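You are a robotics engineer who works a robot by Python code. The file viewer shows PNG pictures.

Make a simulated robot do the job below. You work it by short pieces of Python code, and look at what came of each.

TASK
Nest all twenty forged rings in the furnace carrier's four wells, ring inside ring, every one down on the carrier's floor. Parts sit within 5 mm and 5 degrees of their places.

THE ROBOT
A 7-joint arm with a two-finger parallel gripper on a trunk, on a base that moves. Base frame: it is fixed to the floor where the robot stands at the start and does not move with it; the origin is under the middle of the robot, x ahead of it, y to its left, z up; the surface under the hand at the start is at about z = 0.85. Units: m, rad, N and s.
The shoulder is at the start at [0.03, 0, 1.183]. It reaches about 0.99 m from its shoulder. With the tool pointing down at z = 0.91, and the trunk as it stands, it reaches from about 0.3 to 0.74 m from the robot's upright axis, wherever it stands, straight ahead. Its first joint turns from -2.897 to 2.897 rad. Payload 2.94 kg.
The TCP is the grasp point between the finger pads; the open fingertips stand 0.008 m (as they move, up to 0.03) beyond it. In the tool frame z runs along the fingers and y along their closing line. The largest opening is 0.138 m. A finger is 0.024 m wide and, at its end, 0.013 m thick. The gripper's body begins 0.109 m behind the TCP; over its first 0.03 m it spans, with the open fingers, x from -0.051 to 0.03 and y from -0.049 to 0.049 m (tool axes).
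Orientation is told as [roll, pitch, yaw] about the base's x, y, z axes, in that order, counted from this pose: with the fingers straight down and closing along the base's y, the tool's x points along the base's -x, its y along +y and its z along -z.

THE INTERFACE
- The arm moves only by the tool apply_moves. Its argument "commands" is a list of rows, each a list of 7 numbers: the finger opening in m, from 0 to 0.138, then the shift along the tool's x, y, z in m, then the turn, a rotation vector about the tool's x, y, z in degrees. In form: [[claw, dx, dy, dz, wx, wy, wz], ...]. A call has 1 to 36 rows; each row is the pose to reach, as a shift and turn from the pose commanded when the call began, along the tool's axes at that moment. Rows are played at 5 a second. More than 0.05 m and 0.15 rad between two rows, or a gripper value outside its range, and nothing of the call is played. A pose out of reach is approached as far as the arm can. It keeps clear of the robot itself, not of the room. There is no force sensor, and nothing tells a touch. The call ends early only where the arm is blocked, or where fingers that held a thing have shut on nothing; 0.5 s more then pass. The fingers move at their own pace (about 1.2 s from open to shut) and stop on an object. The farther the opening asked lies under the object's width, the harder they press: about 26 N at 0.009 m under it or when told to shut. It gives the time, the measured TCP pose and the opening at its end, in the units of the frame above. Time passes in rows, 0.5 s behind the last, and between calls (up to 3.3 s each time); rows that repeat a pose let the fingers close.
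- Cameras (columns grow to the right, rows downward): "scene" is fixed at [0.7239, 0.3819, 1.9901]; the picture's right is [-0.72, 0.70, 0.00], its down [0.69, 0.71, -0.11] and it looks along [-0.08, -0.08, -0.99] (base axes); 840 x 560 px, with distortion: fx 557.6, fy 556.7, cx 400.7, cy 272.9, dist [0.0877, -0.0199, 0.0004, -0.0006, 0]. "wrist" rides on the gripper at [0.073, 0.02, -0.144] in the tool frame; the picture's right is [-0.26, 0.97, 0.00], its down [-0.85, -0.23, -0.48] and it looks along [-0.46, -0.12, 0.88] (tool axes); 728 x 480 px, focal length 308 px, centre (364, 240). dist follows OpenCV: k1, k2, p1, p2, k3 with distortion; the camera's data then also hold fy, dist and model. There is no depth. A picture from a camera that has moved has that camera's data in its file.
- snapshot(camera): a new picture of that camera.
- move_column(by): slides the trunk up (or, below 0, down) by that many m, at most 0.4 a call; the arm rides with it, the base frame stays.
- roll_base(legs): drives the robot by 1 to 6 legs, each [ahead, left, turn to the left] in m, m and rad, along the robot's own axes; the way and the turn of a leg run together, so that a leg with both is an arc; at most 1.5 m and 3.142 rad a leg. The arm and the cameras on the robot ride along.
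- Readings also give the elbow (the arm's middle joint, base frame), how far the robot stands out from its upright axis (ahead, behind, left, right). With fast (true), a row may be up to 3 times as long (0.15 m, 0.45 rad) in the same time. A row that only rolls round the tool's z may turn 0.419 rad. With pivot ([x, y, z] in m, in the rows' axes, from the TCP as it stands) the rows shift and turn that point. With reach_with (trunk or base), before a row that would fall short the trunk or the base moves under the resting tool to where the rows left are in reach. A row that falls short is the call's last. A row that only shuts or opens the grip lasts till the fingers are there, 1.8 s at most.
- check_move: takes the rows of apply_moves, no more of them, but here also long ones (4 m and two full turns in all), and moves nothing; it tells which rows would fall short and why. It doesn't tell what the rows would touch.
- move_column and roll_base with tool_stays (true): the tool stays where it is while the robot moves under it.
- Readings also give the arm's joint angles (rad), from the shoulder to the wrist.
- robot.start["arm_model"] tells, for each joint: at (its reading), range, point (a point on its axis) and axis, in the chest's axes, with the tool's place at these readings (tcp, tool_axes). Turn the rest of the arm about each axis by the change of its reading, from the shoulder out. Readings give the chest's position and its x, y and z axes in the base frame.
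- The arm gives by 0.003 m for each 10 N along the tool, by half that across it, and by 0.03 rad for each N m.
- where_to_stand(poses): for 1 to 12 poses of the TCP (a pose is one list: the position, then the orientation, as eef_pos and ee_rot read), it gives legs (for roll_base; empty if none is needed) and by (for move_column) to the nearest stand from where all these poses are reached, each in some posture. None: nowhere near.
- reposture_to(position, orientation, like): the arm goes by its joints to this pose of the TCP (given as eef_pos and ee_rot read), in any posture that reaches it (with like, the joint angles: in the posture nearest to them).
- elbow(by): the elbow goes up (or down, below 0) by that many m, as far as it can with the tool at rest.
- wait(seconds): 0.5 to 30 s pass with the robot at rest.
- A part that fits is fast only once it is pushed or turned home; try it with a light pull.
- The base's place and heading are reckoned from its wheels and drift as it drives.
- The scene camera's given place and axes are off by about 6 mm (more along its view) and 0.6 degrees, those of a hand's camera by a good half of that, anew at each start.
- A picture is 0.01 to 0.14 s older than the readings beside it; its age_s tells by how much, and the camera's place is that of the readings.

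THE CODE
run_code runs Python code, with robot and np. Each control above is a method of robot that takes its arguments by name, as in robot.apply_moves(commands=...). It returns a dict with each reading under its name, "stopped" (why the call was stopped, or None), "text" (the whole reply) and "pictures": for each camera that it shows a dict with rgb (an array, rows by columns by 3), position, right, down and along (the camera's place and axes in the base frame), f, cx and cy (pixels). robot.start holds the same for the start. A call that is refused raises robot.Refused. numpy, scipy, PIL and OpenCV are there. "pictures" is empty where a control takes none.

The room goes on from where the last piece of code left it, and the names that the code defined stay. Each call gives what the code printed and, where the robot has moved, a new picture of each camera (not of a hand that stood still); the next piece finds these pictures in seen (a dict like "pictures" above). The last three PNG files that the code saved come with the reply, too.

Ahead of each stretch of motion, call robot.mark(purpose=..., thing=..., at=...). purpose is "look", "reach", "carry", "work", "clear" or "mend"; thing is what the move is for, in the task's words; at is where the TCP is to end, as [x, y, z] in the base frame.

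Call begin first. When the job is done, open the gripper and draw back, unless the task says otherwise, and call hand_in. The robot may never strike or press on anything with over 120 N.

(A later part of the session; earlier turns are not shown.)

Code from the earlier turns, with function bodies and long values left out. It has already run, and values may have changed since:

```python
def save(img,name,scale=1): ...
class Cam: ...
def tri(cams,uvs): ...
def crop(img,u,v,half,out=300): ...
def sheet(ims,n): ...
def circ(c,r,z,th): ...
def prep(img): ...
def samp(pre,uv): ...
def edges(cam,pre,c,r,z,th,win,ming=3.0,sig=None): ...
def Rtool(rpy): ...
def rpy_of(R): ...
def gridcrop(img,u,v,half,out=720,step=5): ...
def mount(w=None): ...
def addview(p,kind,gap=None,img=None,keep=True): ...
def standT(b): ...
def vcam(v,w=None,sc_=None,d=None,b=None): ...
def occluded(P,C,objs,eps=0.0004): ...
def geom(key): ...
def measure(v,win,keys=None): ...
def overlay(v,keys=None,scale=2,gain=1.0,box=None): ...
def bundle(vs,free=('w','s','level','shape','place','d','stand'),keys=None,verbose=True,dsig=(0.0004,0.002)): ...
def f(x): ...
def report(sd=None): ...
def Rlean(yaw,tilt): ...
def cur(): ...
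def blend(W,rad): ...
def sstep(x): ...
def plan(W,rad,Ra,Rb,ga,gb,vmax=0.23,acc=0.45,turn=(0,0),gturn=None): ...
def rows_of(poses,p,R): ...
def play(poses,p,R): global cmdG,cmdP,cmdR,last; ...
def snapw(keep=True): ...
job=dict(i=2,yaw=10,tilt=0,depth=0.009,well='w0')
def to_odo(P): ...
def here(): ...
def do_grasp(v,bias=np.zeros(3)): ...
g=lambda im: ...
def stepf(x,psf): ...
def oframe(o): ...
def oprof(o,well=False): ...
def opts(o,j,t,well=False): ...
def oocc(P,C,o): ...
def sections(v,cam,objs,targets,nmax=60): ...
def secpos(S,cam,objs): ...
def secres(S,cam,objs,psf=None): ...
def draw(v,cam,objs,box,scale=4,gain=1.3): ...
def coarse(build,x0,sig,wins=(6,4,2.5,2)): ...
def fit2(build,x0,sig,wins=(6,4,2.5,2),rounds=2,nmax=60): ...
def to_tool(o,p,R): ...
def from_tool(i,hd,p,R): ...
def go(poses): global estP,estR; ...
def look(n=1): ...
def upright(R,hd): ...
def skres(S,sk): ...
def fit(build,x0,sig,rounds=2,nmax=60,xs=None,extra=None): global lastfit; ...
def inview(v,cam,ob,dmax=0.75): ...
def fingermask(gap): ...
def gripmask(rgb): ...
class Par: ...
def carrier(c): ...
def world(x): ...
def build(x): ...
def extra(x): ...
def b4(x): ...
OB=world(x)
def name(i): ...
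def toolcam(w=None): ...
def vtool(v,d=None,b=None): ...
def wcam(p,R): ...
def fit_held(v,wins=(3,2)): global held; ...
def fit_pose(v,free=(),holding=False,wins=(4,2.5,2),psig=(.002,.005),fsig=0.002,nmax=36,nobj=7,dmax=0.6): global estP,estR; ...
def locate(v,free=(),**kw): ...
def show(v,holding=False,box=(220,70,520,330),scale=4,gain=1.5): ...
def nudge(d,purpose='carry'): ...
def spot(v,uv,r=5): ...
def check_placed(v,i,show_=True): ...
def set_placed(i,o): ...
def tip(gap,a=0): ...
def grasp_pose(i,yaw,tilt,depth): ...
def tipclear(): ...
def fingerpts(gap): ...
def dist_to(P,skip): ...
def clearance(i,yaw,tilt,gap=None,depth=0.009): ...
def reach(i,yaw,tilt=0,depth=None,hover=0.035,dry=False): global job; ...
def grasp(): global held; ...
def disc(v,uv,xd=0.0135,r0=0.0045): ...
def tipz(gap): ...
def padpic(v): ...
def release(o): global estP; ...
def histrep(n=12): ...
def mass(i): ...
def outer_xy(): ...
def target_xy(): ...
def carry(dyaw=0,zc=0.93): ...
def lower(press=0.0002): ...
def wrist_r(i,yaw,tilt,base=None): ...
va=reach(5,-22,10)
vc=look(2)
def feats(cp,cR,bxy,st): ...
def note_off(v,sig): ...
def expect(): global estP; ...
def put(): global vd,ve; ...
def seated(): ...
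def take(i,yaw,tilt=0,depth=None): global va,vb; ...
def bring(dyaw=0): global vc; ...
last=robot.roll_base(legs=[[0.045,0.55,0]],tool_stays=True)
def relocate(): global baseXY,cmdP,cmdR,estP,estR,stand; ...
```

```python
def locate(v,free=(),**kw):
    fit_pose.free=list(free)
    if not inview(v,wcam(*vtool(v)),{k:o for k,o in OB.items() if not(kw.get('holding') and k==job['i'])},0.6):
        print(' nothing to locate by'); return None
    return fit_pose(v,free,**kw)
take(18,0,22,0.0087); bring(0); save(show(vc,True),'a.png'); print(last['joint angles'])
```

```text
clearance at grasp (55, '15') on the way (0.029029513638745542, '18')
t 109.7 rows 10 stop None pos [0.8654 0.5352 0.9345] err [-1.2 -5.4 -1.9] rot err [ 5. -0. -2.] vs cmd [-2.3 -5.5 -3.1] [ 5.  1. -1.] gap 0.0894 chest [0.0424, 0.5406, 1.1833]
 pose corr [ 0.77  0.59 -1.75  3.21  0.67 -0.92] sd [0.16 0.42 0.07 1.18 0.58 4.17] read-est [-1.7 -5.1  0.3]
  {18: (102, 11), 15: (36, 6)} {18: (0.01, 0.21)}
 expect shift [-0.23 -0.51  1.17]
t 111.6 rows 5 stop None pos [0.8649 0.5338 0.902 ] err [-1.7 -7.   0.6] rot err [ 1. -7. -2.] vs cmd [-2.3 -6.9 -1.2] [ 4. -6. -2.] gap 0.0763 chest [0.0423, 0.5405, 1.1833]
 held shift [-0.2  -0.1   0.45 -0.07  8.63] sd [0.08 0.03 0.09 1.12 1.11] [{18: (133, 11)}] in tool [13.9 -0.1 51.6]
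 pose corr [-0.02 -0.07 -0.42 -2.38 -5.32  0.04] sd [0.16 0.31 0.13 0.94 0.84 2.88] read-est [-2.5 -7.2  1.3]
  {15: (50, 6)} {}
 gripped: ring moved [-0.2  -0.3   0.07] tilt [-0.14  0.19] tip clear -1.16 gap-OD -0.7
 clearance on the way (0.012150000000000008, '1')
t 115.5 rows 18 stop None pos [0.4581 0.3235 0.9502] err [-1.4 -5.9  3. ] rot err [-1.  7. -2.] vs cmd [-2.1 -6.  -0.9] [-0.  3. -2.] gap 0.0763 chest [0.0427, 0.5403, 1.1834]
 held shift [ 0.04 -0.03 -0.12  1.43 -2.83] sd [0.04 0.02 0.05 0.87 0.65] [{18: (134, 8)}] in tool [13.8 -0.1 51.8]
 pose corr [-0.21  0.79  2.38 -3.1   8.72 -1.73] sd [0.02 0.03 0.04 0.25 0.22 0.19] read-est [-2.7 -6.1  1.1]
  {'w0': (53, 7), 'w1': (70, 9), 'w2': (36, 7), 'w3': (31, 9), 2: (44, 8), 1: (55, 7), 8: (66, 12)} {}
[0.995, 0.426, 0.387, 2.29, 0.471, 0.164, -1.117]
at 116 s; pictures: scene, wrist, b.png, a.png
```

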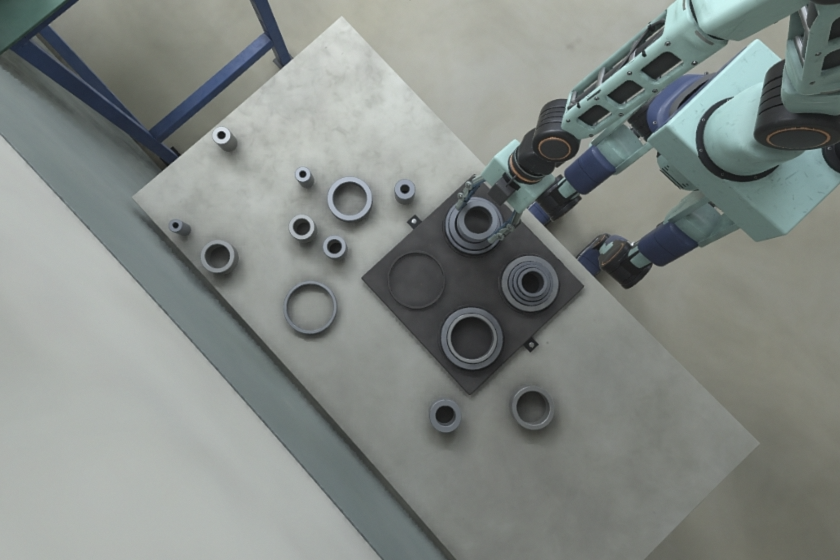

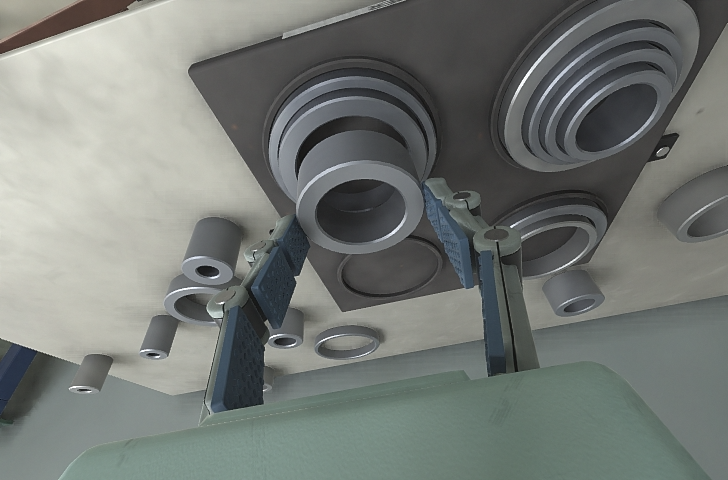

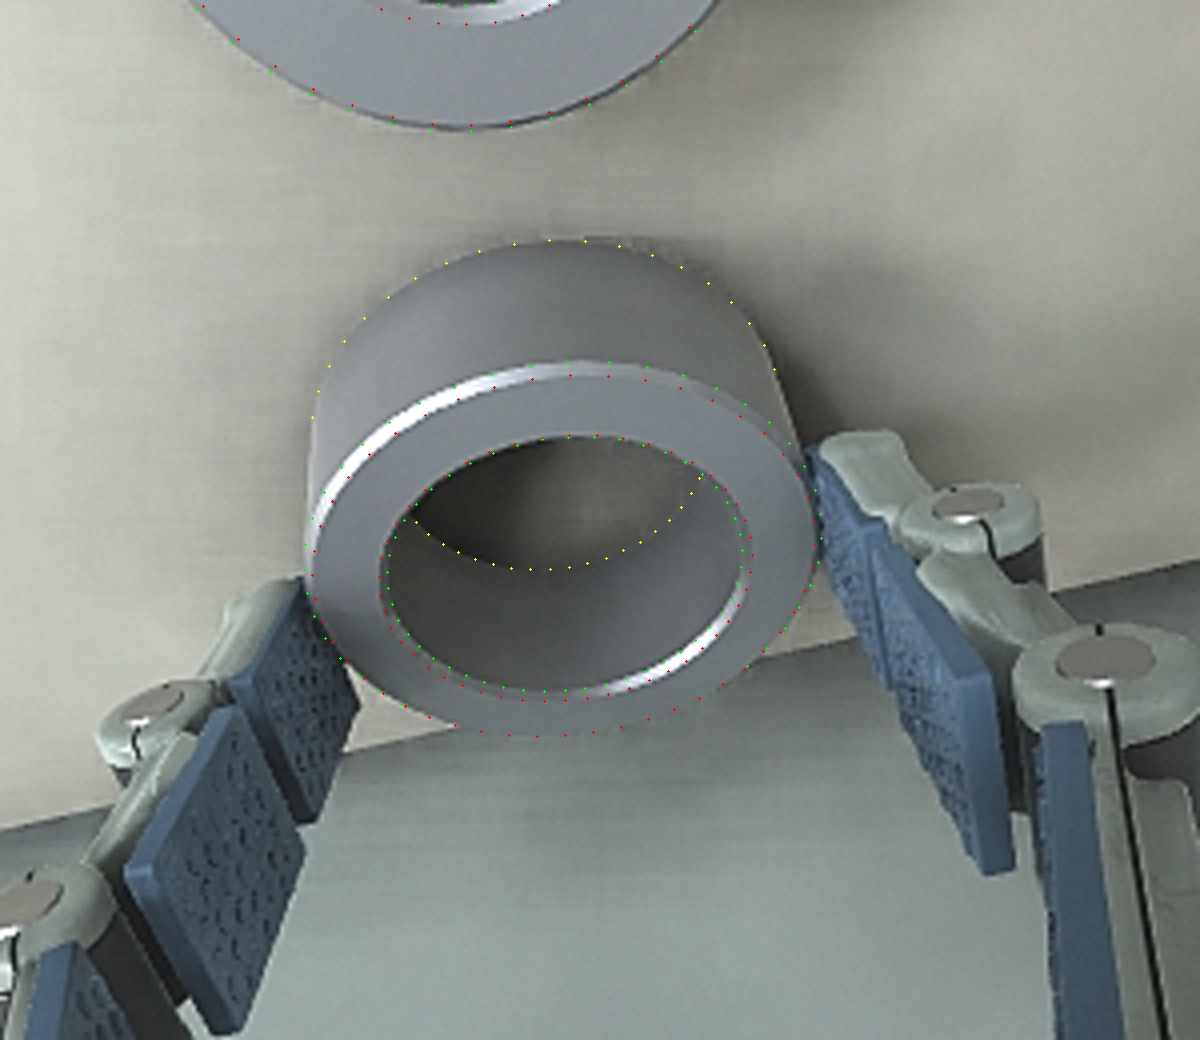

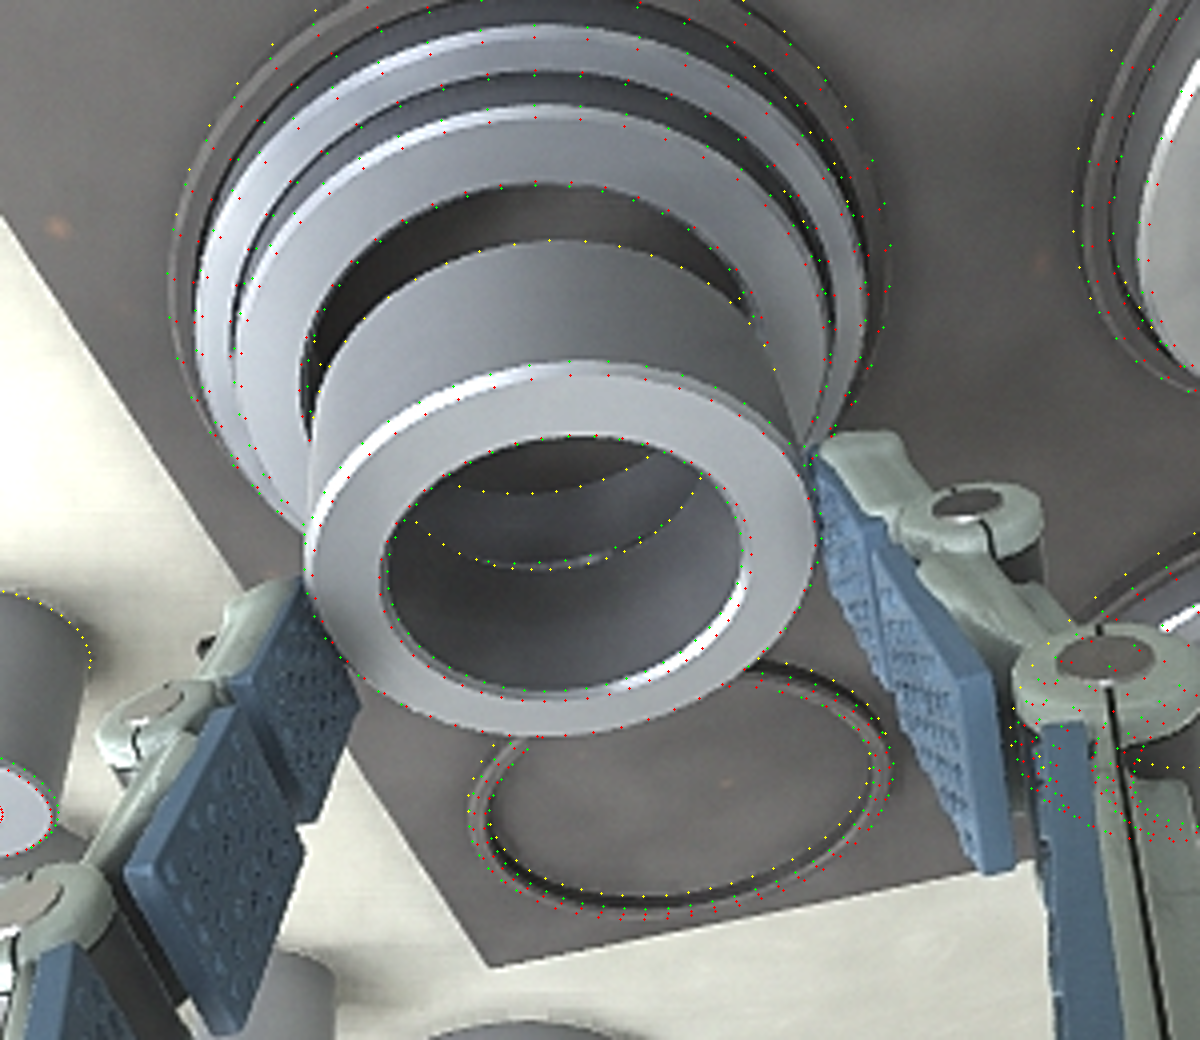

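```python
put(); histrep(3)
```

```text
expect shift [ 0.11 -0.67 -0.16]
 lower by [  0.1  -0.1 -35. ] turn [-2. -6.  1.] tip clear -1.0
t 117.4 rows 8 stop None pos [0.4579 0.3246 0.914 ] err [-1.5 -4.9 -0.5] rot err [ 1. -4. -1.] vs cmd [-2.6 -4.9 -2.1] [-1.  1. -3.] gap 0.0763 chest [0.0427, 0.5404, 1.1835]
 held shift [ 0.11 -0.02 -0.13  1.57 -2.36] sd [0.07 0.02 0.08 0.91 0.94] [{18: (112, 5)}] in tool [13.7 -0.1 52. ]
 pose corr [-0.28  0.33 -0.1  -0.7  -4.39 -0.14] sd [0.02 0.03 0.04 0.21 0.21 0.19] read-est [-2.7 -6.2  0.5]
  {'w0': (50, 9), 'w1': (82, 9), 'w2': (39, 9), 'w3': (33, 10), 2: (39, 11), 1: (43, 9), 8: (67, 20)} {}
 ring off well [-0.08 -0.71  0.93] off outer [0.2  0.56] tilt [ 0.05 -0.39]
t 118.7 rows 4 stop None pos [0.4588 0.3242 0.9443] err [-0.3 -5.6  1.9] rot err [ 2.  0. -1.] vs cmd [-1.7 -5.2  0.2] [-1.  1. -3.] gap 0.0859 chest [0.0424, 0.5405, 1.1834]
 pose corr [-0.35 -0.27  0.7  -0.04 -0.23 -0.12] sd [0.02 0.04 0.04 0.32 0.22 0.19] read-est [-2.8 -5.7  1.6]
  {'w0': (53, 6), 'w1': (104, 6), 'w2': (36, 10), 2: (48, 7), 1: (54, 8), 18: (87, 8), 8: (47, 20)} {18: (-0.31, -0.13)}
 placed 18 off well [-0.2  -0.85 -0.26] tilt [-0.01  0.  ] sd [0.09 0.03 0.08 1.05 1.03] [{18: (126, 6)}]
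[0.459 0.33  0.95 ] vision-cmd [-1.   0.7 -1.5] [-2.4  4.9 -1.6] read-cmd [-3.6 -5.3 -0.4] [-1.5  7.  -2.8]
[0.459 0.33  0.914] vision-cmd [-1.3  0.3 -1.8] [-3.1  0.5 -1.7] read-cmd [-4.  -5.9 -1.3] [-3.9  3.1 -3. ]
[0.459 0.33  0.943] vision-cmd [-1.7  0.1 -1.1] [-3.1  0.3 -1.9] read-cmd [-4.5 -5.5  0.5] [-3.8  2.7 -3.8]
at 119 s; pictures: scene, wrist, a.png
```

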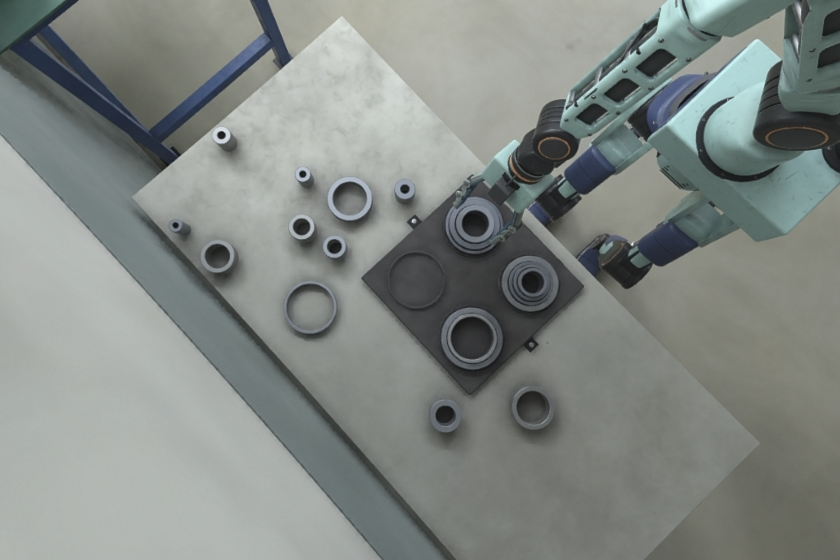

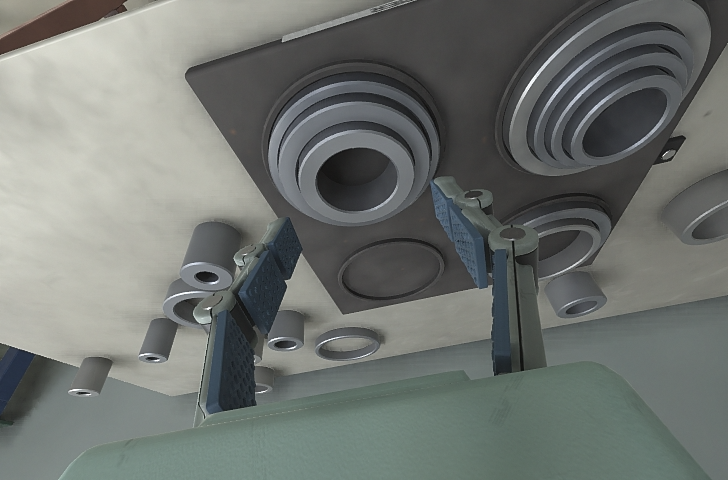

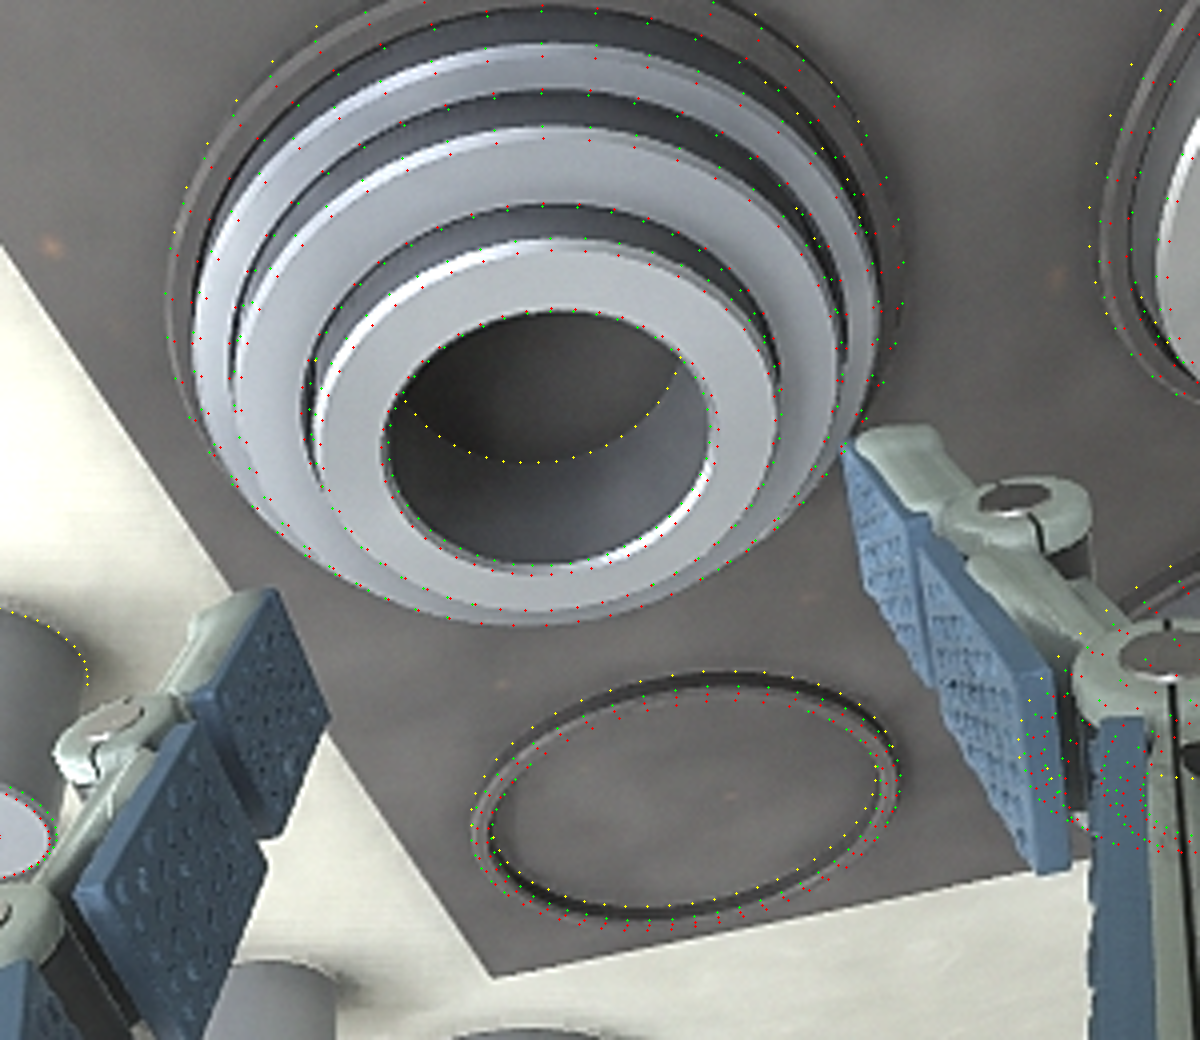

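```python
print([(y,clearance(8,y,0)) for y in(-15,0,10)])
take(8,0,0,0.008); bring(0); save(show(vc,True,box=(260,90,480,280),scale=6),'a.png'); save(padpic(va),'c.png')
```

```text
[(-15, (49, '7')), (0, (40, '7')), (10, (35, '7'))]
 clearance at grasp (40, '7') on the way (0.02801109578676033, '8')
t 120.8 rows 8 stop None pos [0.5179 0.1755 0.951 ] err [-1.4 -6.9 -2.5] rot err [7. 1. 1.] vs cmd [-3.3 -6.9 -3.2] [ 4.  1. -1.] gap 0.0539 chest [0.0424, 0.5405, 1.1834]
 pose corr [ 1.12 -0.31 -1.83  3.98  0.97  0.67] sd [0.06 0.05 0.09 0.32 0.48 0.21] read-est [-3.2 -5.9  0.3]
  {'w0': (39, 7), 'w1': (87, 6), 1: (36, 7), 7: (49, 12), 10: (39, 18), 11: (83, 13), 8: (94, 8)} {8: (-0.26, 0.1), 7: (-0.13, 0.1), 11: (0.01, 0.44)}
 expect shift [0.3  0.27 0.69]
t 122.6 rows 5 stop None pos [0.5176 0.1772 0.9197] err [-1.4 -5.3  1.2] rot err [ 2. -8.  0.] vs cmd [-2.  -5.3 -0.6] [ 3. -7. -1.] gap 0.0416 chest [0.0422, 0.5406, 1.1835]
 held shift [-0.45 -0.12  0.03  0.78  7.45] sd [0.05 0.03 0.12 2.52 1.34] [{8: (107, 12)}] in tool [ 0.2 -0.1 70.6]
 pose corr [ 0.37  0.43  0.15 -0.78 -5.74  0.88] sd [0.05 0.03 0.1  0.4  0.33 0.21] read-est [-1.8 -5.3  0.6]
  {'w0': (35, 8), 'w1': (96, 6), 2: (32, 8), 1: (33, 11), 7: (40, 22), 18: (57, 7)} {18: (0.06, 0.13)}
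 gripped: ring moved [-0.02  0.29  0.18] tilt [-0.   0.1] tip clear -0.07 gap-OD -0.4
 clearance on the way (0.012149999999999689, '17')
t 126.1 rows 15 stop None pos [0.4664 0.4844 0.9814] err [-2.5 -6.   0.6] rot err [ 4.  5. -4.] vs cmd [-2.8 -5.5 -1.2] [ 4.  1. -4.] gap 0.0416 chest [0.0425, 0.5405, 1.1834]
 held shift [-0.12  0.04  0.27 -3.18  1.54] sd [0.05 0.02 0.11 1.35 0.82] [{8: (107, 7)}] in tool [ 0.4 -0.2 70.3]
 pose corr [-0.4  -0.06  0.7   2.24  3.29  0.08] sd [0.1  0.12 0.08 0.89 0.8  0.26] read-est [-2.6 -5.9  2.5]
  {'w0': (56, 9), 'w2': (50, 5), 'w3': (28, 7), 5: (53, 5), 0: (44, 8), 4: (43, 9), 17: (38, 8)} {}
at 126 s; pictures: scene, wrist, b.png, a.png, c.png
```

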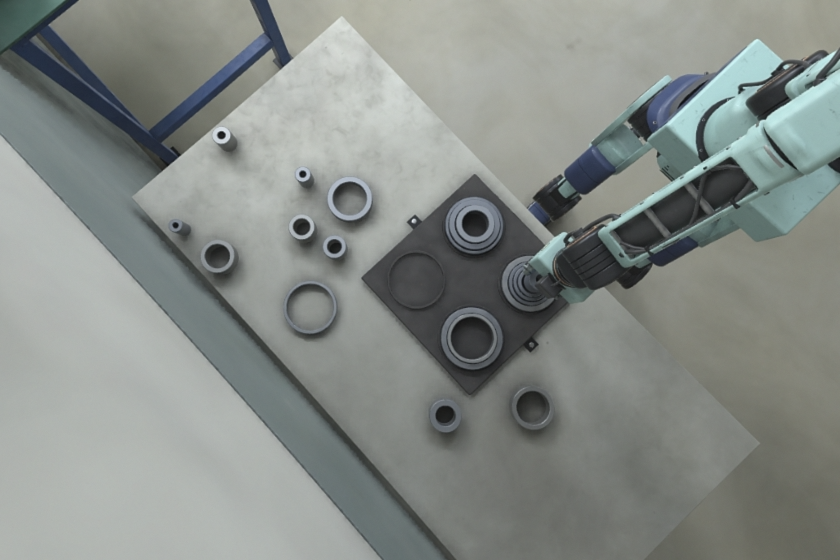

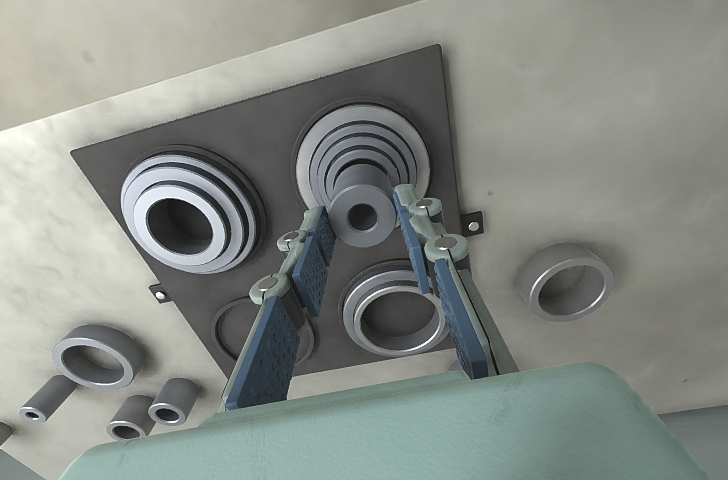

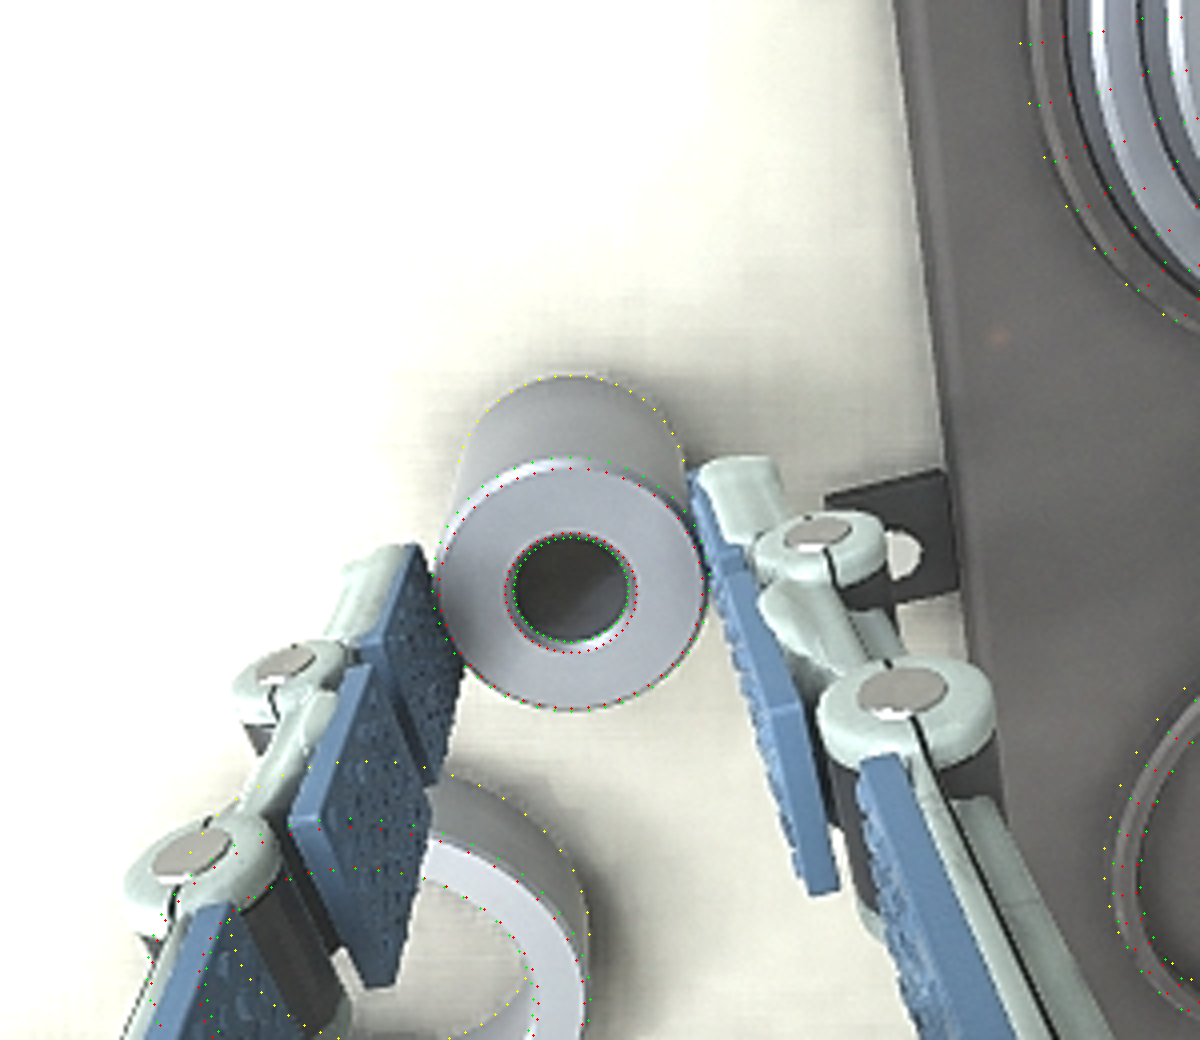

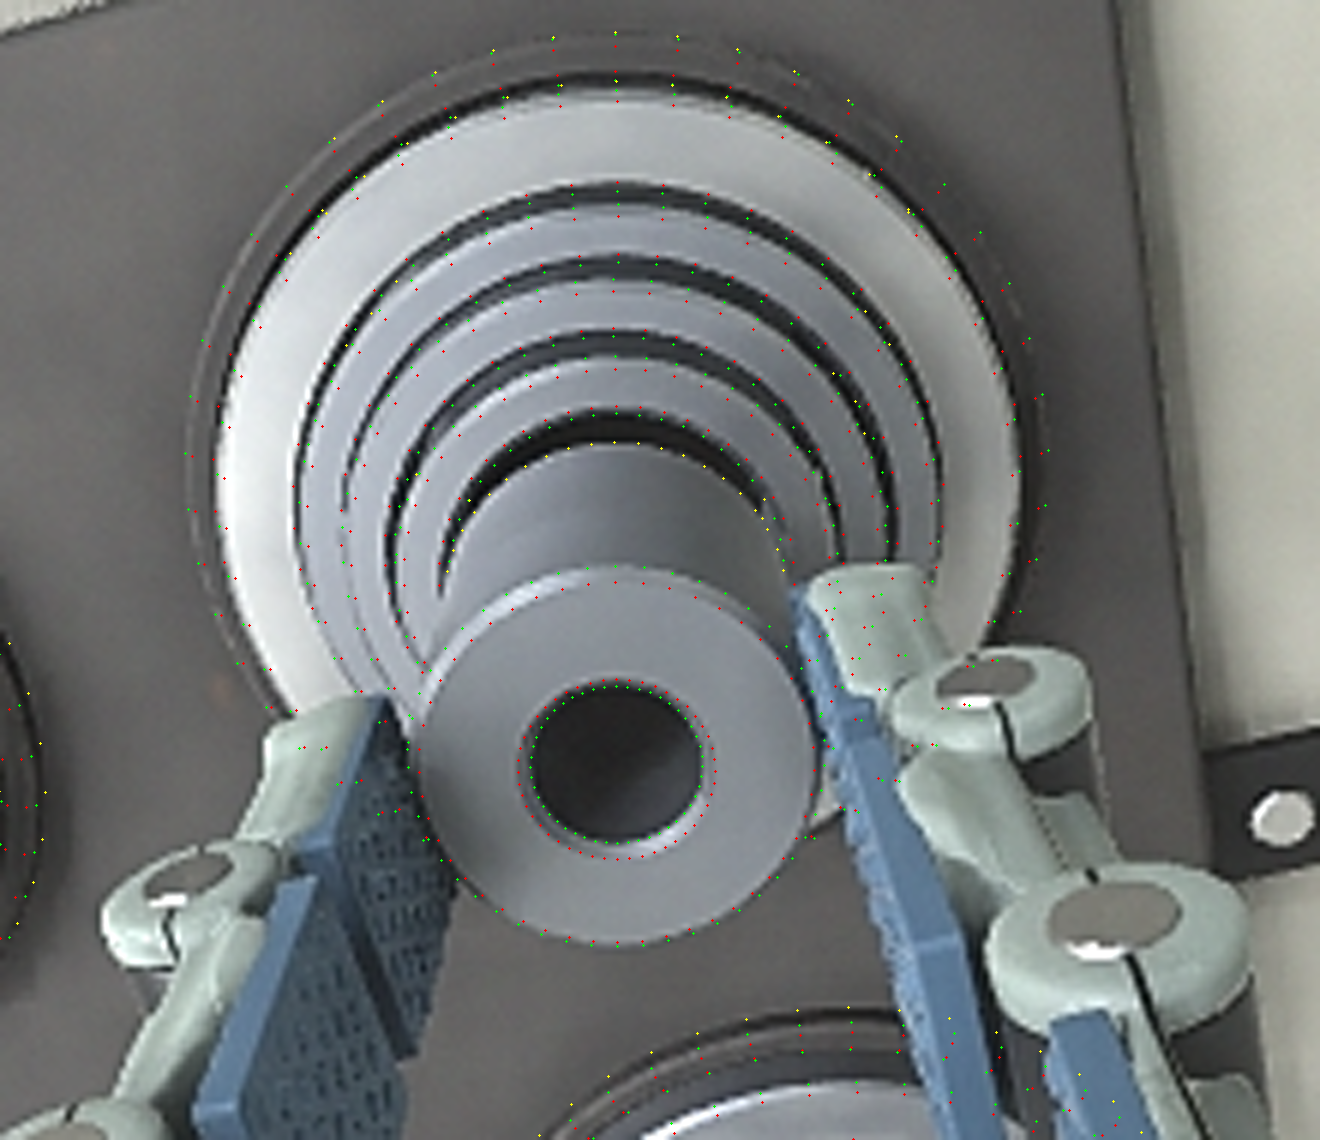

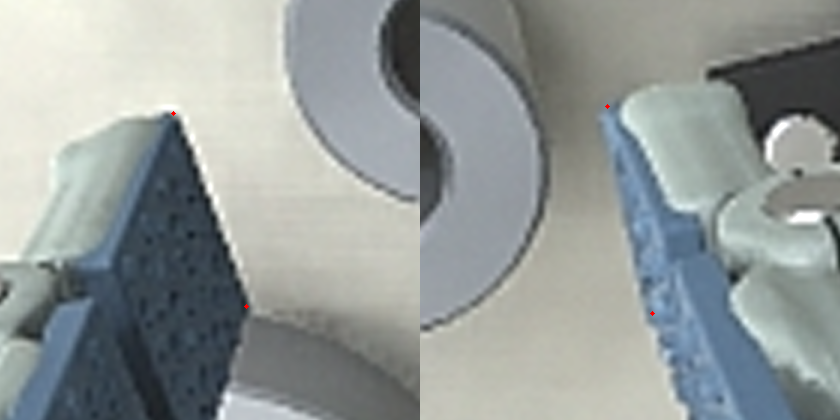

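```python
_d=list(fit_pose.__defaults__); _d[-2]=10; fit_pose.__defaults__=tuple(_d)
put(); save(show(ve),'c.png')
take(16,0,0,0.008); bring(0); put(); histrep(8)
```

```text
expect shift [ 0.22 -0.14  0.05]
 lower by [  0.3   0.1 -50.6] turn [-1. -5. -0.] tip clear -0.4
t 128.3 rows 9 stop None pos [0.4676 0.4835 0.9302] err [-1.4 -6.8 -0.8] rot err [ 1.  9. -4.] vs cmd [-1.8 -6.4 -1.8] [ 3.  8. -4.] gap 0.0416 chest [0.0426, 0.5405, 1.1834]
 held shift [-0.16  0.03  0.32  3.05  4.24] sd [0.12 0.04 0.3  4.12 5.59] [{8: (85, 8)}] in tool [ 0.8 -0.  70. ]
 pose corr [-0.01  0.28 -0.21 -2.99  7.43 -0.37] sd [0.04 0.04 0.05 0.38 0.48 0.2 ] read-est [-3.7 -5.7  0.8]
  {'w0': (56, 10), 'w2': (52, 8), 'w3': (28, 8), 14: (24, 10), 5: (52, 5), 19: (39, 11), 0: (43, 9), 16: (97, 11), 4: (35, 7), 17: (28, 11)} {17: (0.14, 0.13)}
 ring off well [-0.89  0.24  0.57] off outer [-1.02  0.19] tilt [0.   0.67]
t 129.7 rows 4 stop None pos [0.469  0.4838 0.9582] err [ 0.  -6.8 -0.6] rot err [ 2. -6. -3.] vs cmd [-0.3 -6.1 -1.8] [ 1. -0. -3.] gap 0.0511 chest [0.0424, 0.5404, 1.1834]
 pose corr [ 0.8  -0.13  0.05 -1.42 -5.32  0.  ] sd [0.05 0.05 0.05 0.42 0.46 0.2 ] read-est [-2.2 -6.8 -0.1]
  {'w0': (51, 12), 'w2': (56, 7), 'w3': (32, 6), 14: (33, 8), 5: (58, 4), 0: (49, 8), 16: (102, 11), 4: (51, 10), 17: (54, 10), 8: (78, 7)} {8: (0.67, 0.02)}
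 placed 8 off well [-0.85  0.3   0.53] tilt [0.01 0.55] sd [0.27 0.22 0.23 4.67 4.38] [{8: (112, 8)}]
 clearance at grasp (45, 'w3') on the way (0.025923832856113927, '8')
t 132.0 rows 9 stop None pos [0.6346 0.6575 0.9348] err [-2.9 -5.9  0.6] rot err [ 7. -1. -4.] vs cmd [-2.3 -5.5 -1.1] [ 5. -0. -5.] gap 0.0935 chest [0.0423, 0.5405, 1.1834]
 pose corr [-0.87 -0.04  0.15  3.1   0.04 -1.3 ] sd [0.06 0.05 0.06 0.19 0.27 0.2 ] read-est [-2.9 -5.9  1.4]
  {'w1': (41, 6), 'w2': (28, 9), 'w3': (39, 11), 14: (47, 7), 13: (83, 11), 19: (87, 6), 16: (106, 11), 15: (48, 11)} {16: (-0.21, -0.27), 15: (-0.2, -0.15)}
 expect shift [ 0.13 -0.13  0.46]
t 133.7 rows 5 stop None pos [0.6357 0.6563 0.8993] err [-1.6 -6.8  0.1] rot err [ 7. -1. -4.] vs cmd [-1.8 -6.6 -1. ] [ 8. -0. -6.] gap 0.0818 chest [0.0424, 0.5405, 1.1834]
 held shift [ 0.11 -0.05  0.13 -6.36  0.31] sd [0.02 0.02 0.07 1.1  1.3 ] [{16: (140, 8)}] in tool [-0.7 -0.2 51.2]
 pose corr [-0.17  0.08  0.5   4.72  0.14 -1.25] sd [0.37 0.06 0.11 0.4  0.45 2.13] read-est [-1.3 -6.2  0.2]
  {'w3': (45, 9), 14: (50, 5), 19: (89, 7)} {}
 gripped: ring moved [-0.08  0.07  0.63] tilt [-0.09  0.03] tip clear -0.08 gap-OD -0.2
 clearance on the way (0.012149999999996455, '19')
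t 136.2 rows 11 stop None pos [0.6276 0.482  0.9456] err [-0.8 -5.5  0.2] rot err [-7.  1.  0.] vs cmd [-1.7 -5.4 -1.4] [-2.  2. -3.] gap 0.0818 chest [0.0428, 0.5404, 1.1834]
 held shift [-0.03 -0.02  0.06  0.91  2.35] sd [0.02 0.02 0.04 0.96 0.76] [{16: (140, 5)}] in tool [-0.6 -0.2 51.1]
 pose corr [ 0.87 -0.28  0.16 -8.66  1.1   1.33] sd [0.04 0.04 0.07 0.3  0.34 0.14] read-est [-2.6 -5.8  0.5]
  {'w0': (31, 8), 'w1': (84, 7), 'w2': (25, 7), 'w3': (44, 6), 14: (46, 6), 2: (22, 8), 13: (51, 6), 1: (20, 13), 19: (48, 6), 11: (90, 13)} {11: (-0.15, -0.1), 1: (0.01, 0.11)}
 expect shift [-0.11  0.25  0.22]
 lower by [ -0.8   0.1 -34.2] turn [-8. -3.  0.] tip clear -0.2
t 138.0 rows 7 stop None pos [0.6255 0.4812 0.9109] err [-2.9 -6.4 -0.7] rot err [-0. -1. -4.] vs cmd [-3.1 -6.4 -1.9] [-3.  1. -6.] gap 0.0818 chest [0.0425, 0.5405, 1.1834]
 held shift [ 0.01  0.   -0.08  0.05 -3.33] sd [0.03 0.02 0.07 1.01 1.2 ] [{16: (124, 6)}] in tool [-0.7 -0.2 51.2]
 pose corr [-0.76 -0.21  0.14 -2.29 -3.36 -0.38] sd [0.03 0.03 0.06 0.29 0.35 0.16] read-est [-3.4 -5.6  1.3]
  {'w0': (25, 8), 'w1': (89, 7), 'w3': (43, 4), 14: (51, 4), 13: (42, 7), 19: (44, 9), 11: (64, 19)} {}
 ring off well [-0.47 -0.32  0.33] off outer [-0.44 -0.02] tilt [-0.13 -0.38]
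t 139.5 rows 4 stop None pos [0.6261 0.4812 0.9382] err [-1.6 -6.2 -1.5] rot err [ 2.  2. -4.] vs cmd [-2.5 -6.3 -2.6] [-3.  1. -6.] gap 0.0907 chest [0.0424, 0.5404, 1.1834]
 pose corr [ 0.38  0.68 -1.18 -1.68  1.4  -1.04] sd [0.03 0.04 0.04 0.21 0.31 0.14] read-est [-2.1 -6.2  0.5]
  {'w0': (30, 9), 'w1': (83, 7), 'w2': (25, 8), 'w3': (55, 6), 14: (57, 4), 2: (21, 6), 13: (52, 6), 19: (59, 8), 16: (93, 6), 11: (90, 12)} {16: (0.36, -0.13)}
 placed 16 off well [-0.11 -0.48  0.08] tilt [-0.12 -0.02] sd [0.06 0.03 0.08 1.2  1.39] [{16: (136, 6)}]
[0.468 0.49  0.982] vision-cmd [-0.8  0.4 -1.1] [ 2.3 -1.2 -0.2] read-cmd [-3.4 -5.5  1.4] [ 3.5 -0.4 -1.4]
[0.469 0.491 0.931] vision-cmd [-0.5  0.7 -1.3] [-0.7  6.2 -0.6] read-cmd [-4.1 -5.1 -0.5] [ 1.3  6.8 -2.5]
[0.47  0.49  0.959] vision-cmd [ 0.5  0.6 -1.2] [-2.1  0.9 -0.6] read-cmd [-1.7 -6.2 -1.3] [-0.7  2.1 -1.2]
[0.637 0.663 0.934] vision-cmd [-0.3  0.4 -1.6] [ 1.   1.  -1.9] read-cmd [-3.2 -5.5 -0.2] [ 2.4  1.2 -2.4]
[0.637 0.663 0.9  ] vision-cmd [-0.4  0.4 -0.6] [ 5.7  1.1 -3.1] read-cmd [-1.7 -5.9 -0.4] [ 4.5  2.1 -4.6]
[0.629 0.487 0.946] vision-cmd [-0.  -0.2 -1.5] [-2.9  2.2 -1.8] read-cmd [-2.6 -6.  -1. ] [-1.6  2.6 -2.7]
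[0.628 0.487 0.912] vision-cmd [-0.9 -0.2 -1.1] [-5.2 -1.2 -2.2] read-cmd [-4.4 -5.8  0.2] [-3.8 -1.3 -4.2]
[0.628 0.488 0.939] vision-cmd [-0.6  0.6 -2.3] [-6.9  0.2 -3.3] read-cmd [-2.7 -5.6 -1.8] [-5.5  1.1 -4. ]
at 140 s; pictures: scene, wrist, c.png, b.png, a.png
```

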